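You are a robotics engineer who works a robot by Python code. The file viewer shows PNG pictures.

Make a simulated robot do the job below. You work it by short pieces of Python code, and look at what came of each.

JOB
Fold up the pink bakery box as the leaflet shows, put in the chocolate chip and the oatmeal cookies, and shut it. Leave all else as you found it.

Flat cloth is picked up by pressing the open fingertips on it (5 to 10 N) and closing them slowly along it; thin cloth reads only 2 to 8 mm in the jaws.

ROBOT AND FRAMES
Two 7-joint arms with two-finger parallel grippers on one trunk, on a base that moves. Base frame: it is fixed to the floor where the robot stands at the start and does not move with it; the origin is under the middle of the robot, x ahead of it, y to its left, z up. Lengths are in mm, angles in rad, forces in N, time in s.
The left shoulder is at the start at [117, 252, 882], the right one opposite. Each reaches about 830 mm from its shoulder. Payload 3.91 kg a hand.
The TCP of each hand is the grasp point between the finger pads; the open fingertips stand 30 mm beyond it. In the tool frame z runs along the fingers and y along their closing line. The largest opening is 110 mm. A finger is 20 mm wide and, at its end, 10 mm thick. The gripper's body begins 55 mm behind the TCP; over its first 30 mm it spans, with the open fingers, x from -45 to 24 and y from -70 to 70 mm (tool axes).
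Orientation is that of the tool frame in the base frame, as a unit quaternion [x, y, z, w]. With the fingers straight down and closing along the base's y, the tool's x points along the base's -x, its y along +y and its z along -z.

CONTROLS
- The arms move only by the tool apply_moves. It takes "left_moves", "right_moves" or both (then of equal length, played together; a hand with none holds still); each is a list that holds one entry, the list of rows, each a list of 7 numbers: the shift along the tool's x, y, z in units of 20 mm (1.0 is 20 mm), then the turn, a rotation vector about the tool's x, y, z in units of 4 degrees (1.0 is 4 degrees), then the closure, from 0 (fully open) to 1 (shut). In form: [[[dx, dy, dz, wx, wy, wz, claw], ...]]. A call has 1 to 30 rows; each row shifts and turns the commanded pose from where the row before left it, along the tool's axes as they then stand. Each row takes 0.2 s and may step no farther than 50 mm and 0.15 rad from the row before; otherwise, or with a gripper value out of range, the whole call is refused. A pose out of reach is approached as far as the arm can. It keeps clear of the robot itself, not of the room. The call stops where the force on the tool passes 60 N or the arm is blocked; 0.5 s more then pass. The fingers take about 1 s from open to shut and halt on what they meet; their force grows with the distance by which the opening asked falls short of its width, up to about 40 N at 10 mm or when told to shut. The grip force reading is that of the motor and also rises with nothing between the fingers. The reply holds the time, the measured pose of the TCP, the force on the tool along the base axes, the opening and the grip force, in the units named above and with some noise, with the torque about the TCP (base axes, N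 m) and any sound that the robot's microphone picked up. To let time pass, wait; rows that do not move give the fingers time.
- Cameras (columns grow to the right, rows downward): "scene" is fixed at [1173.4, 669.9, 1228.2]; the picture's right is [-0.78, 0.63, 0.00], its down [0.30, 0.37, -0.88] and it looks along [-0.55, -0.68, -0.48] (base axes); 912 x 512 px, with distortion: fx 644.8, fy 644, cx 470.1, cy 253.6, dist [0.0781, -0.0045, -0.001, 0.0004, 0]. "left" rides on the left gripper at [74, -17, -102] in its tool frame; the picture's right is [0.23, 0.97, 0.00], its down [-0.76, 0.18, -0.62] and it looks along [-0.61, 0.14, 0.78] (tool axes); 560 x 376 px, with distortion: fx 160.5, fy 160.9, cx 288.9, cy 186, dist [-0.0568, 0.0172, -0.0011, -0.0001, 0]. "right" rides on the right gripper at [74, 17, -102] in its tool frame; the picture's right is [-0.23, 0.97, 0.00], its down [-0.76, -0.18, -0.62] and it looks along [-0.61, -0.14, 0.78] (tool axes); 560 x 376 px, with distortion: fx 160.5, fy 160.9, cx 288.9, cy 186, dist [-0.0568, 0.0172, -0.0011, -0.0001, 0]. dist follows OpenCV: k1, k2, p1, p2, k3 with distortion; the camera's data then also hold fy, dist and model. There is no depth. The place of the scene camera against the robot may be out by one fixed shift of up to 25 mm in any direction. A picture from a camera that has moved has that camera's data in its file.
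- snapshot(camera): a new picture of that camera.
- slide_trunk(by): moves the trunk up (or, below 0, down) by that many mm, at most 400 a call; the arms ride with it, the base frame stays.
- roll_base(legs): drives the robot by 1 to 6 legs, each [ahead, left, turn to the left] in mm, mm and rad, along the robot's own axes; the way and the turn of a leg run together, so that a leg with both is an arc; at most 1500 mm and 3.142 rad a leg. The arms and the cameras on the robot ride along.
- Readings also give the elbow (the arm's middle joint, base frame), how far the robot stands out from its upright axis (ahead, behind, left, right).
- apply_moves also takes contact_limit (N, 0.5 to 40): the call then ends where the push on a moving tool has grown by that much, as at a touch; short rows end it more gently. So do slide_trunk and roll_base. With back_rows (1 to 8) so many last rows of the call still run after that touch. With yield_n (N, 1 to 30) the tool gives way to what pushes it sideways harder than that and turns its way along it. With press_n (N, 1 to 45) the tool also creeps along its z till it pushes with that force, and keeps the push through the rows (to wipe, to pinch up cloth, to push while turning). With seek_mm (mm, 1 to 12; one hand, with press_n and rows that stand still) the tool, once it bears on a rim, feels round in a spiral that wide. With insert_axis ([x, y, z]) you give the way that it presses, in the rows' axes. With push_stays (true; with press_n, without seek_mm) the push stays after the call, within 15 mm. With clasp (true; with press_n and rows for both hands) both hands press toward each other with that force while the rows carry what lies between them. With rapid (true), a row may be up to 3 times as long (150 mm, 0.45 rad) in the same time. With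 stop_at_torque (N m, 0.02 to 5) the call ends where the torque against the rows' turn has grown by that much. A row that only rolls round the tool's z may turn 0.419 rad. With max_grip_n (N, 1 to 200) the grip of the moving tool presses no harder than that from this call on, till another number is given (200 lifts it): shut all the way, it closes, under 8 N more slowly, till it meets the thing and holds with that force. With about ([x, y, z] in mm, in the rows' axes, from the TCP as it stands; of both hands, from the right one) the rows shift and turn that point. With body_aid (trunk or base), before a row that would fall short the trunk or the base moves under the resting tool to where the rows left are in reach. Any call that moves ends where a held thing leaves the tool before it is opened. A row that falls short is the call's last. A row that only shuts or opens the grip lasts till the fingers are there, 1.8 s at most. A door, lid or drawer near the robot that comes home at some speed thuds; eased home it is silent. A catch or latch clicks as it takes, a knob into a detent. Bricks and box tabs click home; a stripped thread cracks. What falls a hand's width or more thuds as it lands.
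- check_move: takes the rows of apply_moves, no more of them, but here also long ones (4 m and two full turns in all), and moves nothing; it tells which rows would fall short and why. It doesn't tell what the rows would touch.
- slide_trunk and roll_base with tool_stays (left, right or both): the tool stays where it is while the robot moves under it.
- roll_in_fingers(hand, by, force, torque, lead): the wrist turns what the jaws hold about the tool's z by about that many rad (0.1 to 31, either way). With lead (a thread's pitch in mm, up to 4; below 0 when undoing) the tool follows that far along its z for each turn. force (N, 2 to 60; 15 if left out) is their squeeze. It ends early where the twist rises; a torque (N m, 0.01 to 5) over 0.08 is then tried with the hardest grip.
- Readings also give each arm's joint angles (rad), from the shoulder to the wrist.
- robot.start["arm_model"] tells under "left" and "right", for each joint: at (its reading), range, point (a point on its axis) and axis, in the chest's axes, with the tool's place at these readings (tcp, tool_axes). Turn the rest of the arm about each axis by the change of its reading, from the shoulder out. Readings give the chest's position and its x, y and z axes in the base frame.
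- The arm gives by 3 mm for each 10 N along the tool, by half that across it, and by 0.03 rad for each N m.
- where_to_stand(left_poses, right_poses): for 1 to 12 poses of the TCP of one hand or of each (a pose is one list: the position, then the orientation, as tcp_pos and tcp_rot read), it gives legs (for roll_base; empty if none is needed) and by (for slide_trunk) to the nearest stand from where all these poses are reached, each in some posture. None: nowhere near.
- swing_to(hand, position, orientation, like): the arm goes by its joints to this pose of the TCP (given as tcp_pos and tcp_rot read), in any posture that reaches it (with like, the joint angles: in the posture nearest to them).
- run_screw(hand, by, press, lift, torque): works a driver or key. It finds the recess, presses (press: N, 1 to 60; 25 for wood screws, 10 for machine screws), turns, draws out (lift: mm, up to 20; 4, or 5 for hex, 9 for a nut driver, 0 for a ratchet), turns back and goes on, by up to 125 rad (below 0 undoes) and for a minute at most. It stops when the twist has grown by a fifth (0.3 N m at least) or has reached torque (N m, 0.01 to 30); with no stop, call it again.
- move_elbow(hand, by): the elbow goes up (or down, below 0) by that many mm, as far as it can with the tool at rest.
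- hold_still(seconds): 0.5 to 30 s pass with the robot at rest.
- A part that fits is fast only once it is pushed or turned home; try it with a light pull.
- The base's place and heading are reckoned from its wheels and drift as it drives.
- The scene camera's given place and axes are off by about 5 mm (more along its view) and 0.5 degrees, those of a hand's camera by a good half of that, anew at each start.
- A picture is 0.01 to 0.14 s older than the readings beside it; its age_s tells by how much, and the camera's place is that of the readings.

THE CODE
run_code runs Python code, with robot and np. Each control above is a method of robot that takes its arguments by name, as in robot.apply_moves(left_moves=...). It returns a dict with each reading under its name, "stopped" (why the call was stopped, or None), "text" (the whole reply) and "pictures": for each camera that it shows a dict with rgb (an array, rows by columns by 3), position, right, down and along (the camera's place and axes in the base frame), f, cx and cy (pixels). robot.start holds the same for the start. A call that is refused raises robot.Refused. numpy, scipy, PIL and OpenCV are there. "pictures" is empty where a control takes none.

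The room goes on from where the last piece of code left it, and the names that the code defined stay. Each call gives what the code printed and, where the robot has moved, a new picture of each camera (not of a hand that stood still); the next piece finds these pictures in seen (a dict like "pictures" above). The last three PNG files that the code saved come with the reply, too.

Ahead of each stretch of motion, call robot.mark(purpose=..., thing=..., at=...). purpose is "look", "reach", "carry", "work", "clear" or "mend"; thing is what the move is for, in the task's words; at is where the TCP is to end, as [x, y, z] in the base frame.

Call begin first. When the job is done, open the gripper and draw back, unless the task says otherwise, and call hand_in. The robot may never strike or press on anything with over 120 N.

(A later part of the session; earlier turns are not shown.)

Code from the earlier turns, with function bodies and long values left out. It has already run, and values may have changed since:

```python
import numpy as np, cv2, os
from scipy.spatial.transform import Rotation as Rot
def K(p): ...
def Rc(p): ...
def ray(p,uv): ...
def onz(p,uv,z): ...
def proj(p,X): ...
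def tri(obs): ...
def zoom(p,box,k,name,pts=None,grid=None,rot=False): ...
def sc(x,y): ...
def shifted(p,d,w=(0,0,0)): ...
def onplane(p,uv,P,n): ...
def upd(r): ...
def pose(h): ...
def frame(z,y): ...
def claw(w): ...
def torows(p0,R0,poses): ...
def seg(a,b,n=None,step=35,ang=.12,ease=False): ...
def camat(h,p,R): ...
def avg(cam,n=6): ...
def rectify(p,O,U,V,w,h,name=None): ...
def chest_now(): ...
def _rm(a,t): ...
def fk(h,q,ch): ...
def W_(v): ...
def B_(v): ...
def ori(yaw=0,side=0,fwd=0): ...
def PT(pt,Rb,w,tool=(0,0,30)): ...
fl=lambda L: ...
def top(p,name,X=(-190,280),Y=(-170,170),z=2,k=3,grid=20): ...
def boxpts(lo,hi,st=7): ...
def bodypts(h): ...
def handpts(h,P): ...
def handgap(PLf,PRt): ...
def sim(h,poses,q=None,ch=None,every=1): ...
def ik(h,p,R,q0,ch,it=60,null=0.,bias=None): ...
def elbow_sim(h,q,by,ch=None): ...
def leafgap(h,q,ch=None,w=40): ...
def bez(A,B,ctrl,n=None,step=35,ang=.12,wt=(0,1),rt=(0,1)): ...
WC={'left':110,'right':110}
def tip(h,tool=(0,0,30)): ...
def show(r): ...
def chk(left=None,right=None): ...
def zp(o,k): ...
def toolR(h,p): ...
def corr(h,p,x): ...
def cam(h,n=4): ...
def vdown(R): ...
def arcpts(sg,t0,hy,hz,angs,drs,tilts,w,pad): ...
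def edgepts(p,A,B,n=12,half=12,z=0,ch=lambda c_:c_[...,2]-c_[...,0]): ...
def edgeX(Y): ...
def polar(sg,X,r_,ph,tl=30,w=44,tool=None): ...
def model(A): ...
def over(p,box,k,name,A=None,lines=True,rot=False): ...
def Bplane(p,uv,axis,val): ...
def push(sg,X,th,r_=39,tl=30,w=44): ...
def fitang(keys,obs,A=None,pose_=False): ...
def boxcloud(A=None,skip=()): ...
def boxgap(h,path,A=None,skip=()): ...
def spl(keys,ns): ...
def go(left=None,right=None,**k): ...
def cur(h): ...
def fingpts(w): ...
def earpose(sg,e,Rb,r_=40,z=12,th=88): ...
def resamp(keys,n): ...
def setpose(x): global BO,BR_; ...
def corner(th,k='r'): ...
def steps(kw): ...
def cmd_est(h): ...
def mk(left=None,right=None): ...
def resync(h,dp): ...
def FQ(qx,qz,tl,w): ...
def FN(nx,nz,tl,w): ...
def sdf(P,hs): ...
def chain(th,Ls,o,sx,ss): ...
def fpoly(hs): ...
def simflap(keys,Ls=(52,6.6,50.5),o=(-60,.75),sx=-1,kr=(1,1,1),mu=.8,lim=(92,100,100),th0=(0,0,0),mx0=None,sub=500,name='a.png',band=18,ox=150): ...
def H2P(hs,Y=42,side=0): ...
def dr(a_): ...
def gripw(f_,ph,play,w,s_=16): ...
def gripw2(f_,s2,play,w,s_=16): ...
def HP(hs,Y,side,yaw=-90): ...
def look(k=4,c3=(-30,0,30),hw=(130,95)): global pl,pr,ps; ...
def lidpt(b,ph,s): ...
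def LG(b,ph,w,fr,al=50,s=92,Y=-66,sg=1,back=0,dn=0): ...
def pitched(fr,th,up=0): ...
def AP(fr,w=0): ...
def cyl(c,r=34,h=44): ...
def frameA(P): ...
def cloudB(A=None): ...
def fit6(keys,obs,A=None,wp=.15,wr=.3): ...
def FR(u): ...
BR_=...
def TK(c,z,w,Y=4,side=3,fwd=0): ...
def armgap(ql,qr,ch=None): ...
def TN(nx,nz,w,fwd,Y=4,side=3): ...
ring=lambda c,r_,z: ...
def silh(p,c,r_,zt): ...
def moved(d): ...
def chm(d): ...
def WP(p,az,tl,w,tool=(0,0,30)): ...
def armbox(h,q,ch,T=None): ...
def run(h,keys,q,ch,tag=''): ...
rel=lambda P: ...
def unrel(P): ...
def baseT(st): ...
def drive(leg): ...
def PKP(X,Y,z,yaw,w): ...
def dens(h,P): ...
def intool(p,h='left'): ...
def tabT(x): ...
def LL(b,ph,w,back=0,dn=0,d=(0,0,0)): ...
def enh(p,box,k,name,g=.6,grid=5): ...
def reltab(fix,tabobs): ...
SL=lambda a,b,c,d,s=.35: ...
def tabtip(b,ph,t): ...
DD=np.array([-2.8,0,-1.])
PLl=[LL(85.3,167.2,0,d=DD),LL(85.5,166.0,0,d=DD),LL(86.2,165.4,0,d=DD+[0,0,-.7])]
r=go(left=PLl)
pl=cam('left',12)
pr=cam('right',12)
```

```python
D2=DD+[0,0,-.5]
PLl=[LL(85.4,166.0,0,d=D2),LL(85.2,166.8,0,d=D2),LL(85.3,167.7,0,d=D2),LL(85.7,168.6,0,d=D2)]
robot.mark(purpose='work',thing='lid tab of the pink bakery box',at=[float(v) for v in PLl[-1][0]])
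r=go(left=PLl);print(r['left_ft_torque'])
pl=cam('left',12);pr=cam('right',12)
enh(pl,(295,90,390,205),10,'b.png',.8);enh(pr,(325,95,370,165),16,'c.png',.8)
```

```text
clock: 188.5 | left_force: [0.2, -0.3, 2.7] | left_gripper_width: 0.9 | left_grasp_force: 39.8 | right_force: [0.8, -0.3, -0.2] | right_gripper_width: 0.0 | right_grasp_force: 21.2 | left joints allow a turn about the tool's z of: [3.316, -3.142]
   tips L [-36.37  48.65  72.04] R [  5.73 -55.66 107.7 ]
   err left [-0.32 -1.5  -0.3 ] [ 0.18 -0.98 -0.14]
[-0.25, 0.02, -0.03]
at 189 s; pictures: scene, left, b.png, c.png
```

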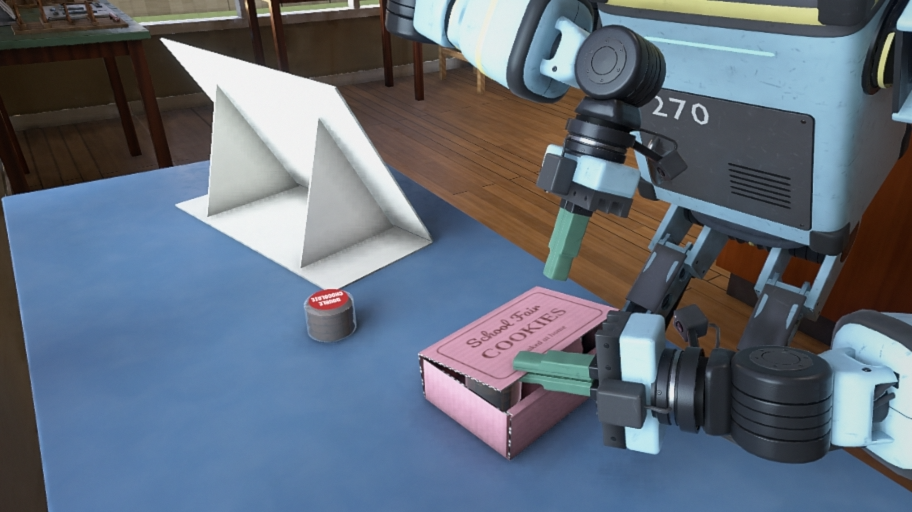

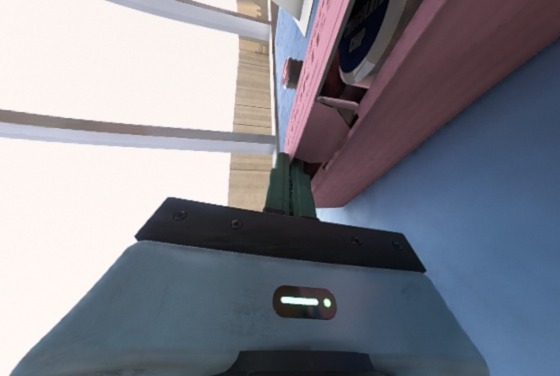

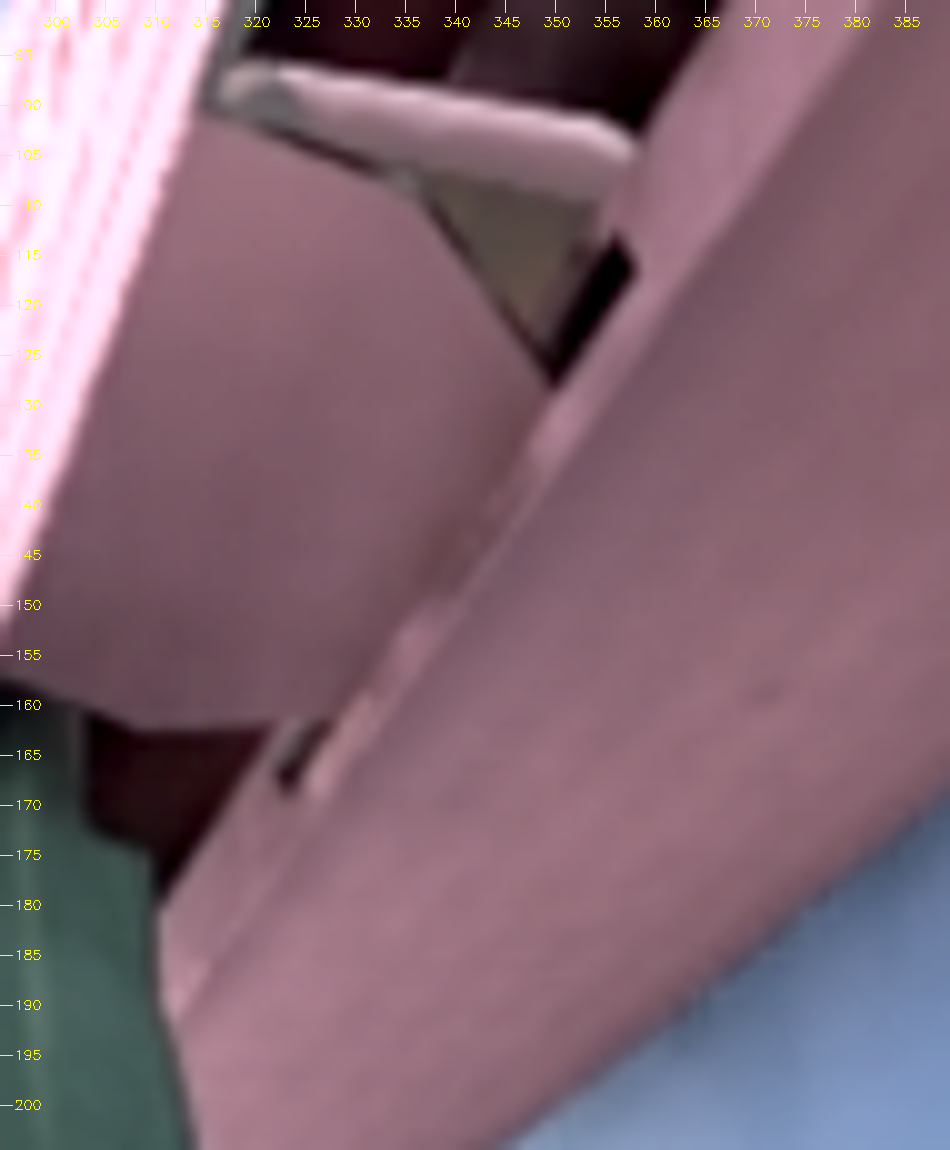

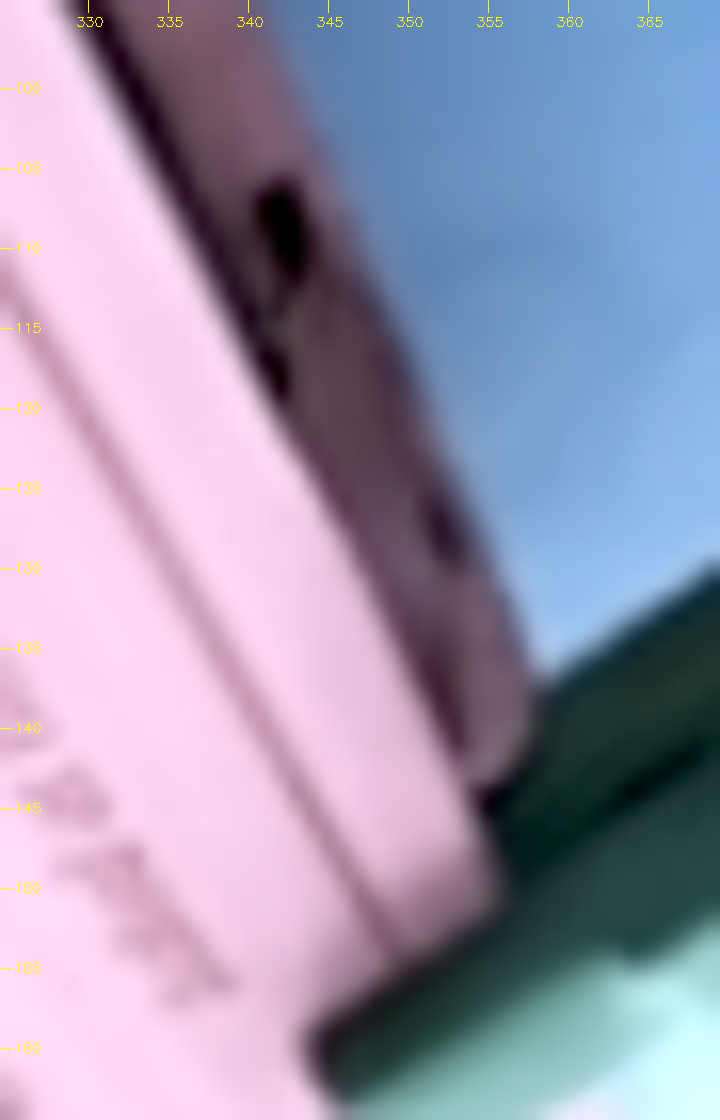

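```python
Lf=LL(87.3,170.5,0,d=D2);RO=ori(55,-22,-18)
PLl=spl([cur('left'),Lf],[3]);PRr=spl([cur('right'),PT([-12,-42,79],RO,0)],[4]);Rf=PT([-13,-41,67],RO,0)
print([int(handgap(Lf,p)) for p in PRr+[Rf]],handpts('right',Rf)[:,2].min()-779.5,handpts('left',Lf)[:,2].min()-779.5);sim('right',PRr+[Rf],every=9)
if min(handgap(Lf,p) for p in PRr+[Rf])>15 and chk(left=PLl,right=PRr+[Rf]):
    robot.mark(purpose='work',thing='lid of the pink bakery box',at=[float(v) for v in Rf[0]])
    r=go(left=PLl,right=PRr);print(r['left_ft_torque'])
    if np.linalg.norm(r['left_force'])<8:
        r=go(right=spl([cur('right'),Rf],[6]),contact_limit=1.5);print(r['left_ft_torque'])
    ps=cam('scene');pl=cam('left',8);pr=cam('right',8)
    enh(pl,(260,20,390,205),6,'b.png',.8,10);zoom(ps,(400,240,680,470),4,'a.png',grid=20)
```

```text
[69, 68, 67, 66, 60] 61.27922744390503 3.5347651606737145
  right 0 [ 2.22  0.17 -1.68  1.77 -1.87  1.41 -1.  ] 0.0 elbow [ 648.  -62. 1114.] leaf [100.  85. 226.]
  right 4 [ 2.08  0.27 -1.66  1.81 -2.04  1.19 -0.82] 0.0 elbow [ 648.  -95. 1069.] leaf [ 82.  56. 218.]
every row is in reach
clock: 189.7 | left_force: [-0.3, -0.2, 6.4] | left_gripper_width: 0.4 | left_grasp_force: 40.3 | right_force: [0.1, -0.6, -0.3] | right_gripper_width: 0.0 | right_grasp_force: 21.9 | left joints allow a turn about the tool's z of: [3.316, -3.142] | right joints allow a turn about the tool's z of: [4.538, -2.269]
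   tips L [-38.84  50.22  70.92] R [-12.58 -43.19  77.94]
   err left [-0.64  0.03  1.9 ] [ 0.29 -0.46 -0.08]
   err right [-0.47 -1.09 -1.05] [-0.2   0.22  0.04]
[-0.19, 0.07, 0.0]
clock: 191.2 | left_force: [1.2, -0.1, 1.5] | left_gripper_width: 0.4 | left_grasp_force: 40.0 | right_force: [0.4, -0.9, 0.9] | right_gripper_width: 0.0 | right_grasp_force: 21.5 | right joints allow a turn about the tool's z of: [4.538, -2.269] | stopped in row 5 (right hand): the force on the tool changed by as much as was asked; the commanded pose now lies on the row's line, as far along as the tool got
   tips L [-39.22  50.1   70.74] R [-12.06 -41.49  71.83]
   err right [ 1.09 -0.33  4.85] [-0.28  0.24  0.17]
[-0.09, 0.03, 0.0]
at 191 s; pictures: scene, right, b.png, a.png
```

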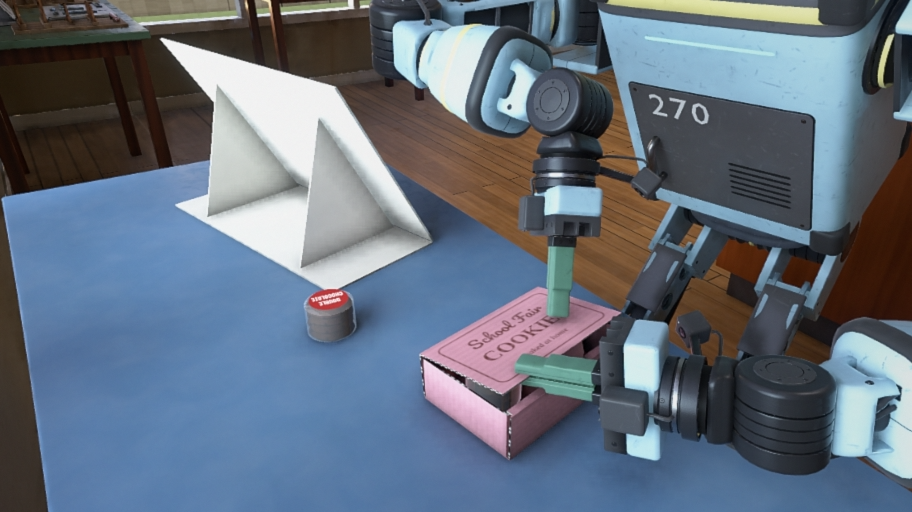

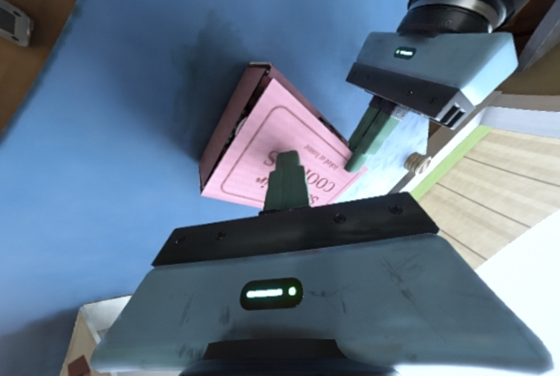

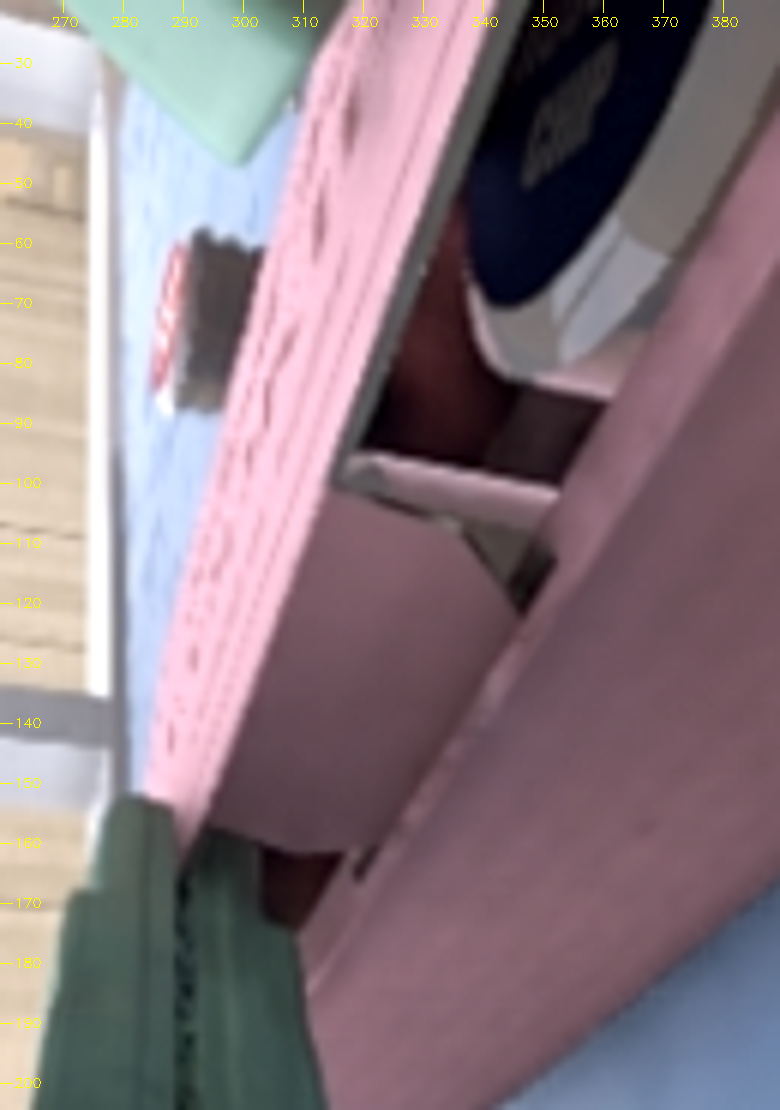

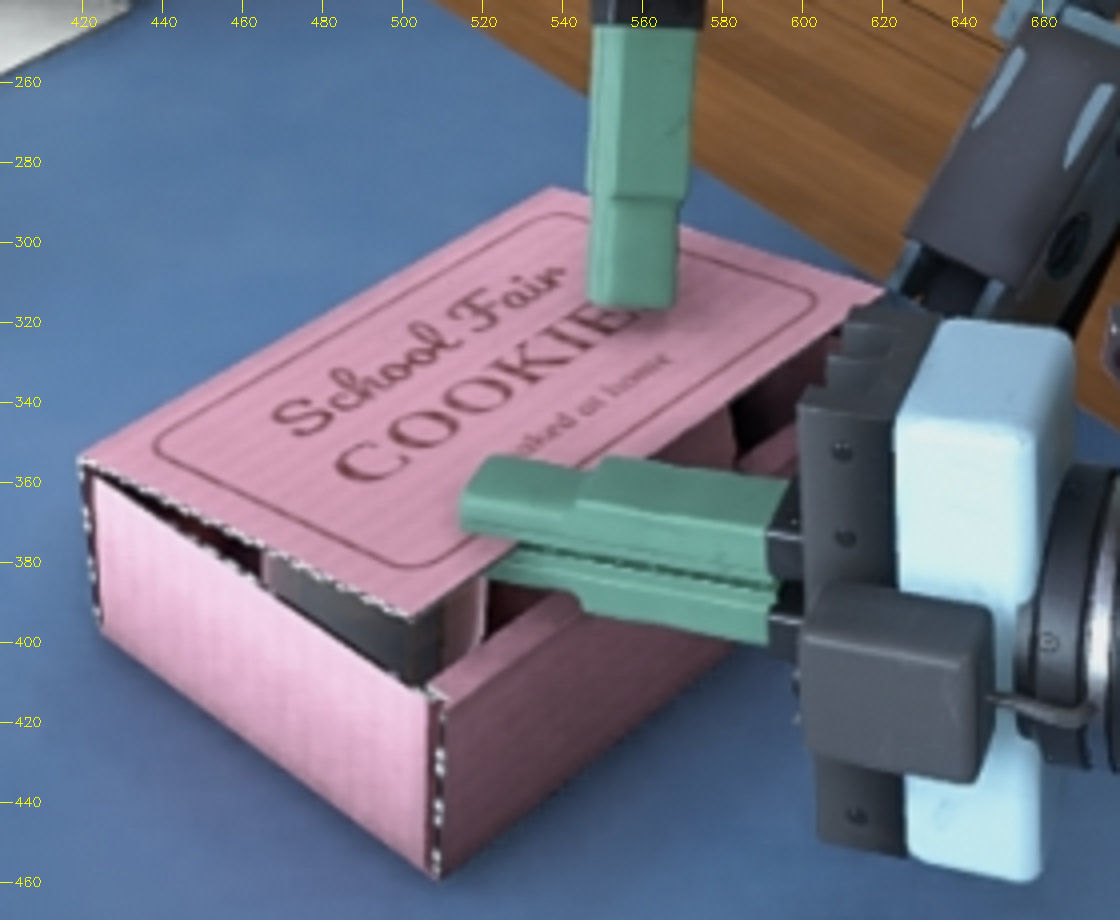

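```python
D3=D2+[0,0,1.5]
PLl=[LL(87.3,170.5,8,d=D3),LL(87.3,170.5,8,d=D3)]+spl([LL(87.3,170.5,8,d=D3),LL(87.3,170.5,9,back=26,d=D3),LL(87.3,167,12,back=55,d=D3)],[3,2])
robot.mark(purpose='clear',thing='lid of the pink bakery box',at=[float(v) for v in PLl[-1][0]])
r=go(left=PLl)
pl=cam('left',6);enh(pl,(260,20,390,205),5,'d.png',.8,10)
t0=tip('right');WC['right']=0
PRr=spl([cur('right'),PT([t0[0]-4.5,t0[1],57.5],RO,0)],[6]);PRr+=[PRr[-1]]*2
robot.mark(purpose='work',thing='lid of the pink bakery box',at=[float(v) for v in PRr[-1][0]])
r=go(right=PRr,contact_limit=15)
ps=cam('scene');pl=cam('left',8);pr=cam('right',8)
enh(pl,(260,20,390,205),5,'b.png',.8,10);zoom(ps,(400,240,680,470),4,'a.png',grid=20)
```

```text
clock: 192.9 | left_force: [0.3, 0.3, 0.5] | left_gripper_width: 10.4 | left_grasp_force: 0.0 | right_force: [-0.9, -0.6, 0.4] | right_gripper_width: 0.0 | right_grasp_force: 21.4 | left joints allow a turn about the tool's z of: [3.316, -3.142]
   tips L [-87.81  31.48  88.09] R [-12.09 -41.18  71.86]
   err left [-0.45  0.12  0.05] [-0.05 -0.72 -0.06]
clock: 194.7 | left_force: [-0.3, -1.4, 0.0] | left_mean force: [-0.29, 0.33, -0.22] | left_gripper_width: 10.4 | left_grasp_force: 0.1 | right_force: [0.6, 0.1, 7.2] | right_mean force: [1.31, 0.09, 7.09] | right_gripper_width: 0.0 | right_grasp_force: 20.9 | right joints allow a turn about the tool's z of: [4.538, -2.443] | heard: click
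   tips L [-87.15  30.92  87.19] R [-17.62 -41.88  60.55]
   err right [-0.8  -0.77  2.95] [0.17 0.45 0.1 ]
at 195 s; pictures: scene, right, left, d.png, b.png, a.png
```

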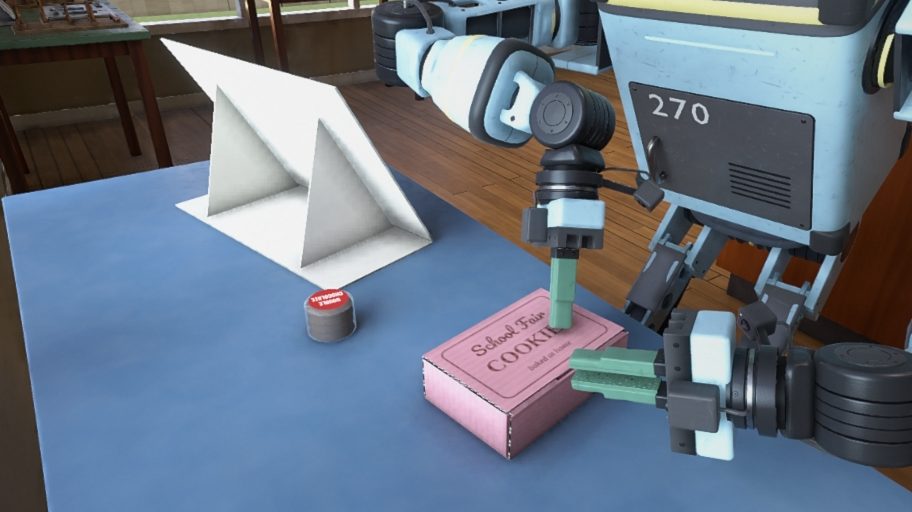

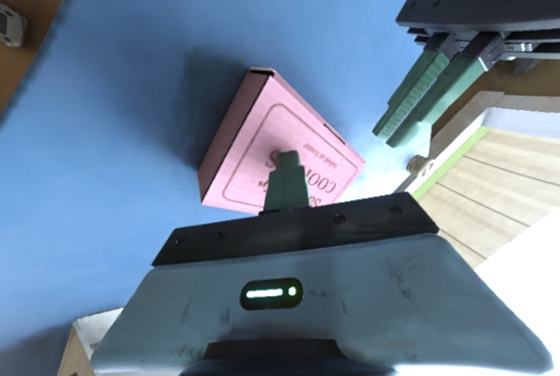

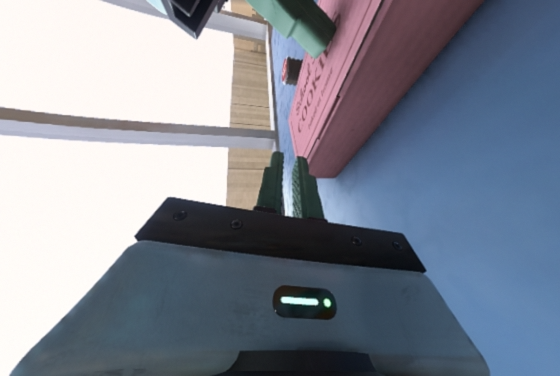

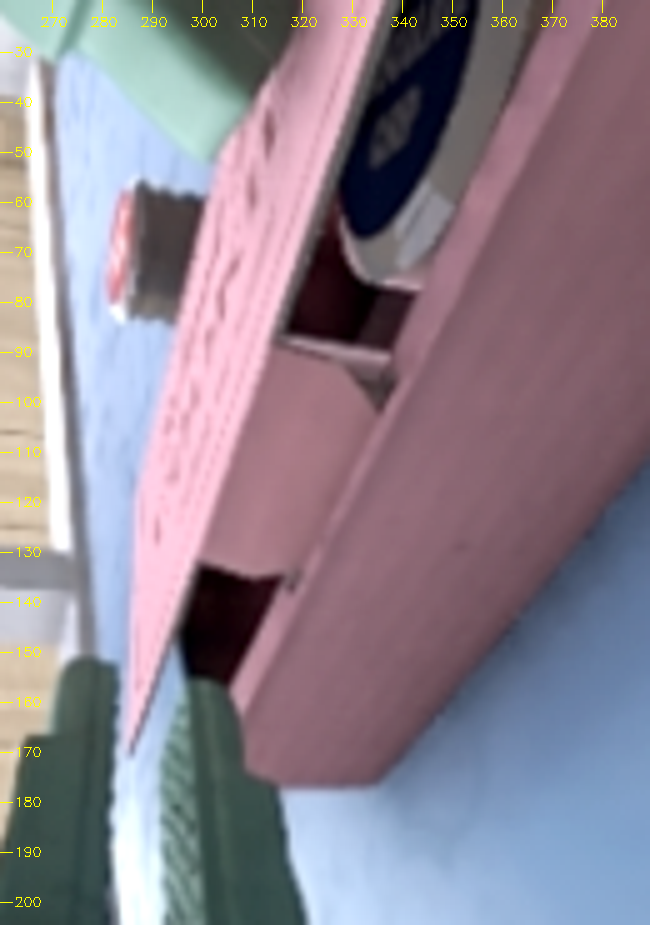

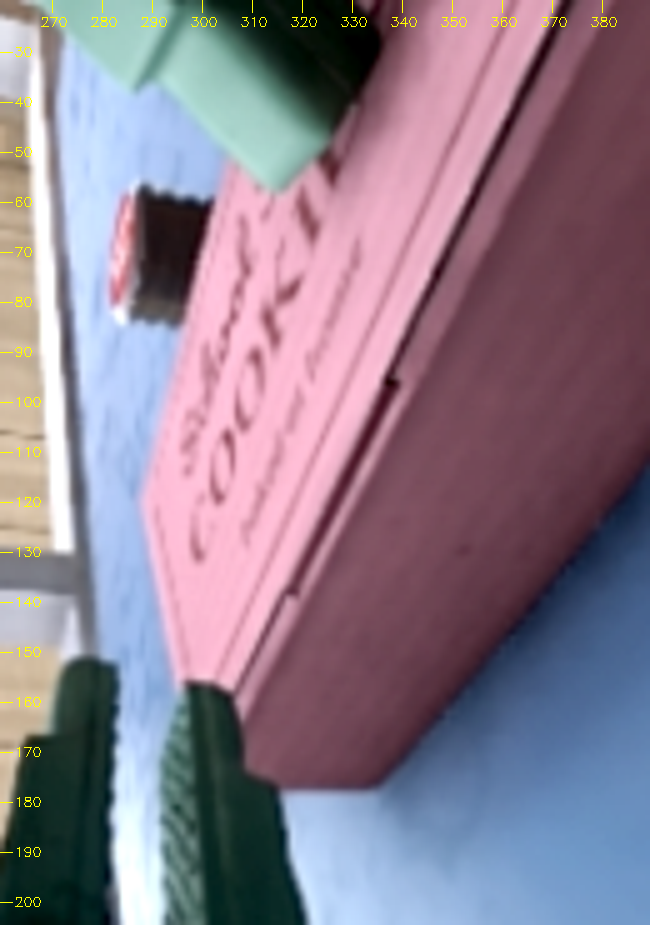

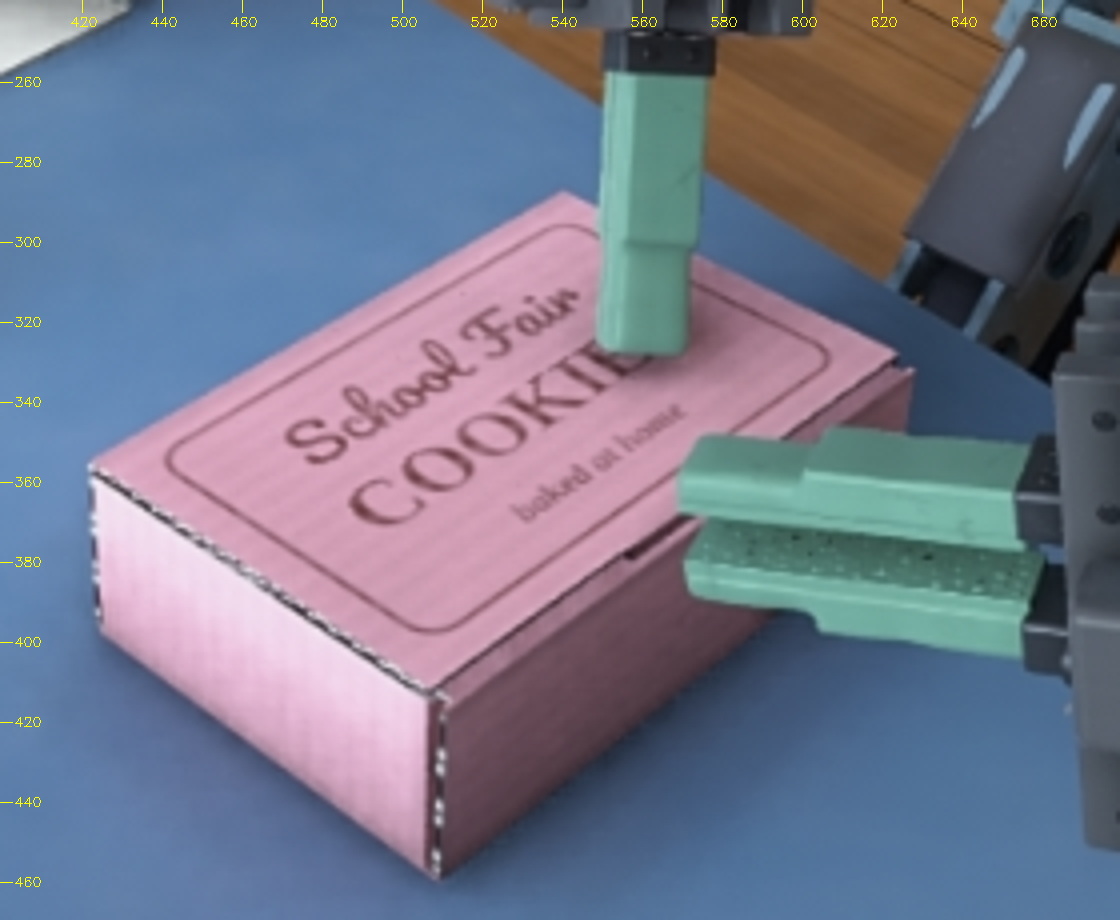

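```python
pshut=ps
PRr=spl([cur('right'),PT([-14,-44,85],RO,8),PT([25,-95,185],ori(55,-20,-15),70)],[3,6])
c_=cur('left');Rl=BR_*Rot.from_euler('y',30,degrees=True)*BR_.inv()*c_[1]
PLl=spl([c_,(c_[0]+BR_.apply([-20,-6,22]),c_[1],22),(c_[0]+BR_.apply([-75,-35,115]),Rl,70)],[3,6])
print(min(int(handgap(a,b)) for a,b in zip(PLl,PRr)),steps(mk(PLl,PRr)));sim('right',PRr,every=9);sim('left',PLl,every=9)
if chk(left=PLl,right=PRr):
    robot.mark(purpose='clear',thing='pink bakery box',at=[float(v) for v in PRr[-1][0]])
    r=go(left=PLl,right=PRr,max_grip_n=200)
    p1=cam('scene',8)
    r=upd(robot.hold_still(seconds=4));show(r)
    ps=cam('scene',8);pl=cam('left',8);pr=cam('right',8)
    zoom(p1,(400,270,650,470),4,'d.png',grid=20);zoom(ps,(400,270,650,470),4,'a.png',grid=20)
    print(np.abs(p1['rgb'][280:465,415:635].astype(int)-ps['rgb'][280:465,415:635]).mean())
```

```text
86 {'left_moves': (24, np.float64(0.14)), 'right_moves': (26, np.float64(0.017))}
  right 0 [ 2.08  0.25 -1.67  1.8  -2.04  1.19 -0.81] 0.0 elbow [ 648.  -92. 1069.] leaf [ 82.  56. 221.]
  right 8 [ 2.29  0.36 -1.5   2.01 -1.74  1.4  -0.8 ] 0.0 elbow [ 638. -127. 1143.] leaf [131. 119. 221.]
  left 0 [ 1.35  0.89 -0.99  1.63  2.35 -0.63  0.19] 0.0 elbow [422. 692. 938.] leaf [613. 563. 407.]
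  left 8 [ 1.87  1.13 -1.19  1.87  1.89 -0.95  0.78] 0.0 elbow [ 404.  738. 1055.] leaf [613. 599. 443.]
every row is in reach
clock: 197.0 | left_force: [0.4, 0.7, 1.3] | left_gripper_width: 70.8 | left_grasp_force: 0.0 | right_force: [1.2, 0.6, -1.0] | right_gripper_width: 69.5 | right_grasp_force: 0.1 | left joints allow a turn about the tool's z of: [3.84, -2.269] | right joints allow a turn about the tool's z of: [4.014, -2.094]
   tips L [-170.09   -3.76  190.91] R [ 25.15 -97.45 183.54]
   err left [-0.91 -0.17  0.95] [ 0.04 -0.35  0.01]
   err right [ 0.1  -2.42 -1.43] [-0.14 -0.01 -0.28]
clock: 201.0 | left_force: [-0.5, -0.1, 0.2] | left_mean force: [0.09, -0.05, 0.02] | left_gripper_width: 70.8 | left_grasp_force: 0.0 | right_force: [-0.7, 0.9, 0.0] | right_mean force: [0.24, -0.05, -0.16] | right_gripper_width: 69.5 | right_grasp_force: 0.0
   tips L [-169.73   -3.61  191.15] R [ 24.92 -96.88 183.26]
0.43895986895986894
at 201 s; pictures: scene, right, left, d.png, a.png
```

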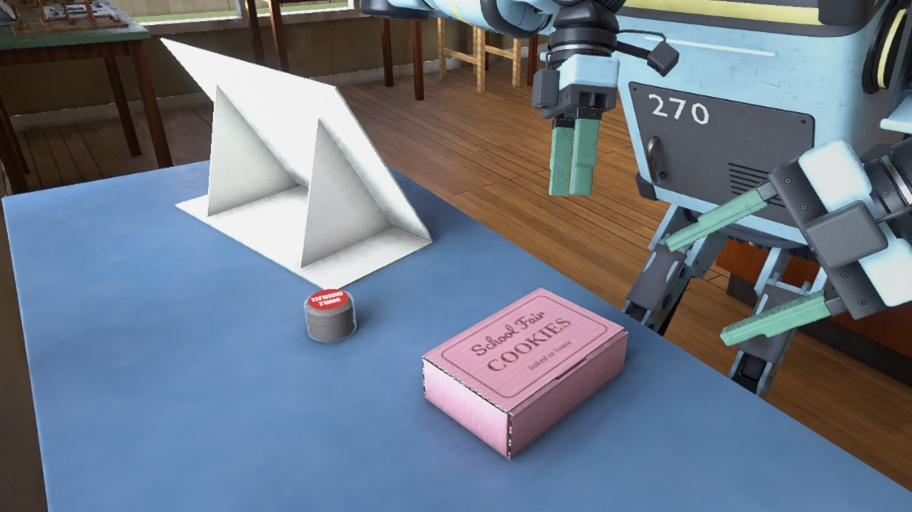

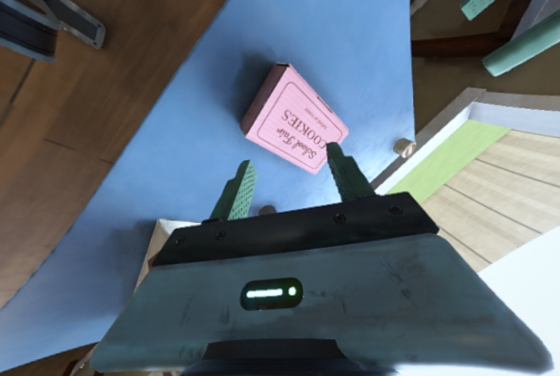

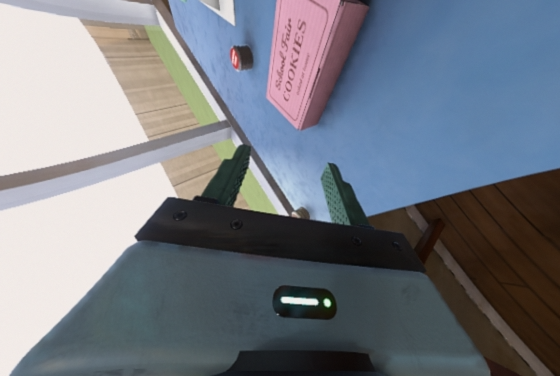

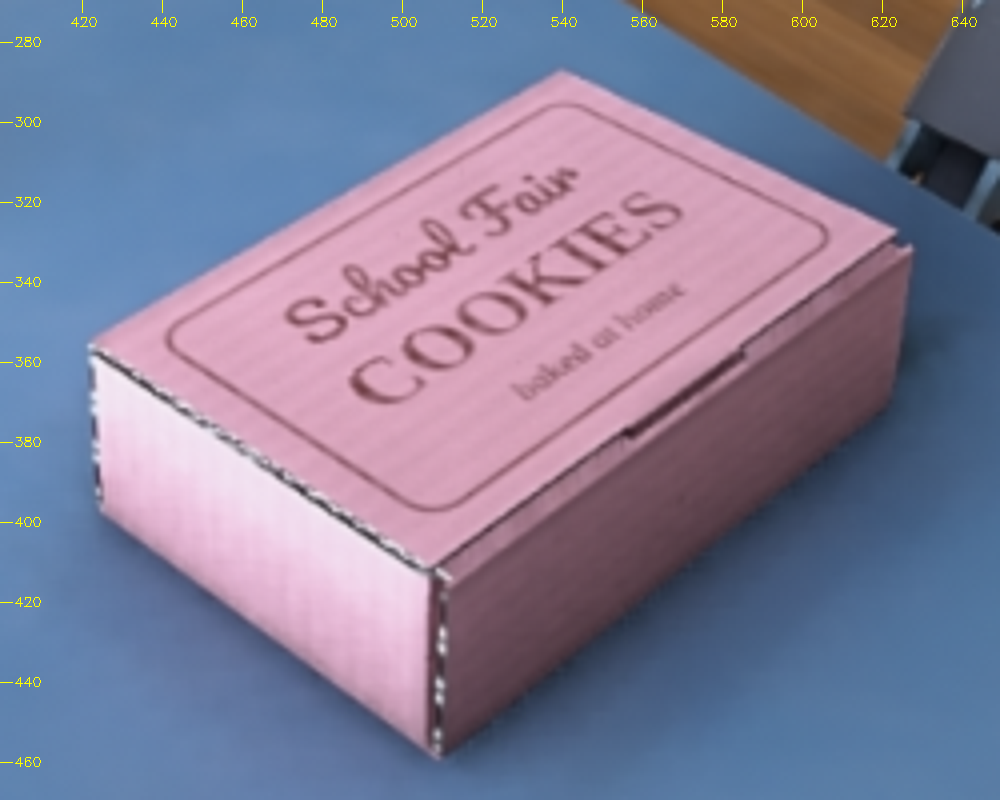

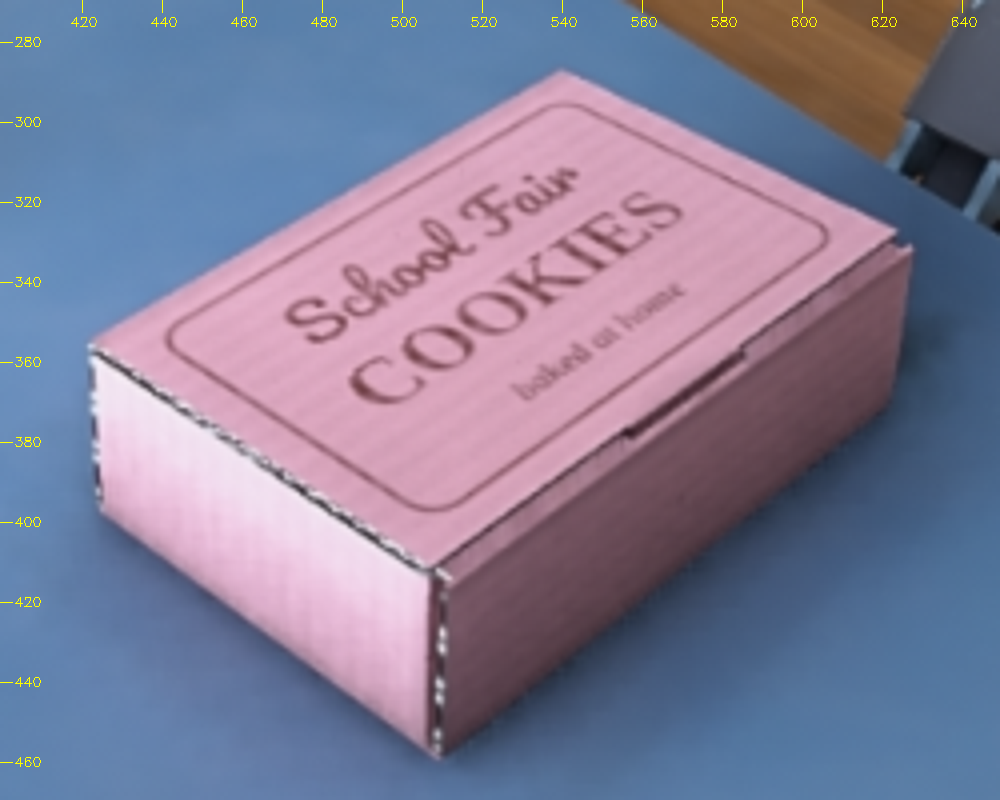

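Request:
hand_in()

```text
Handed in.
```

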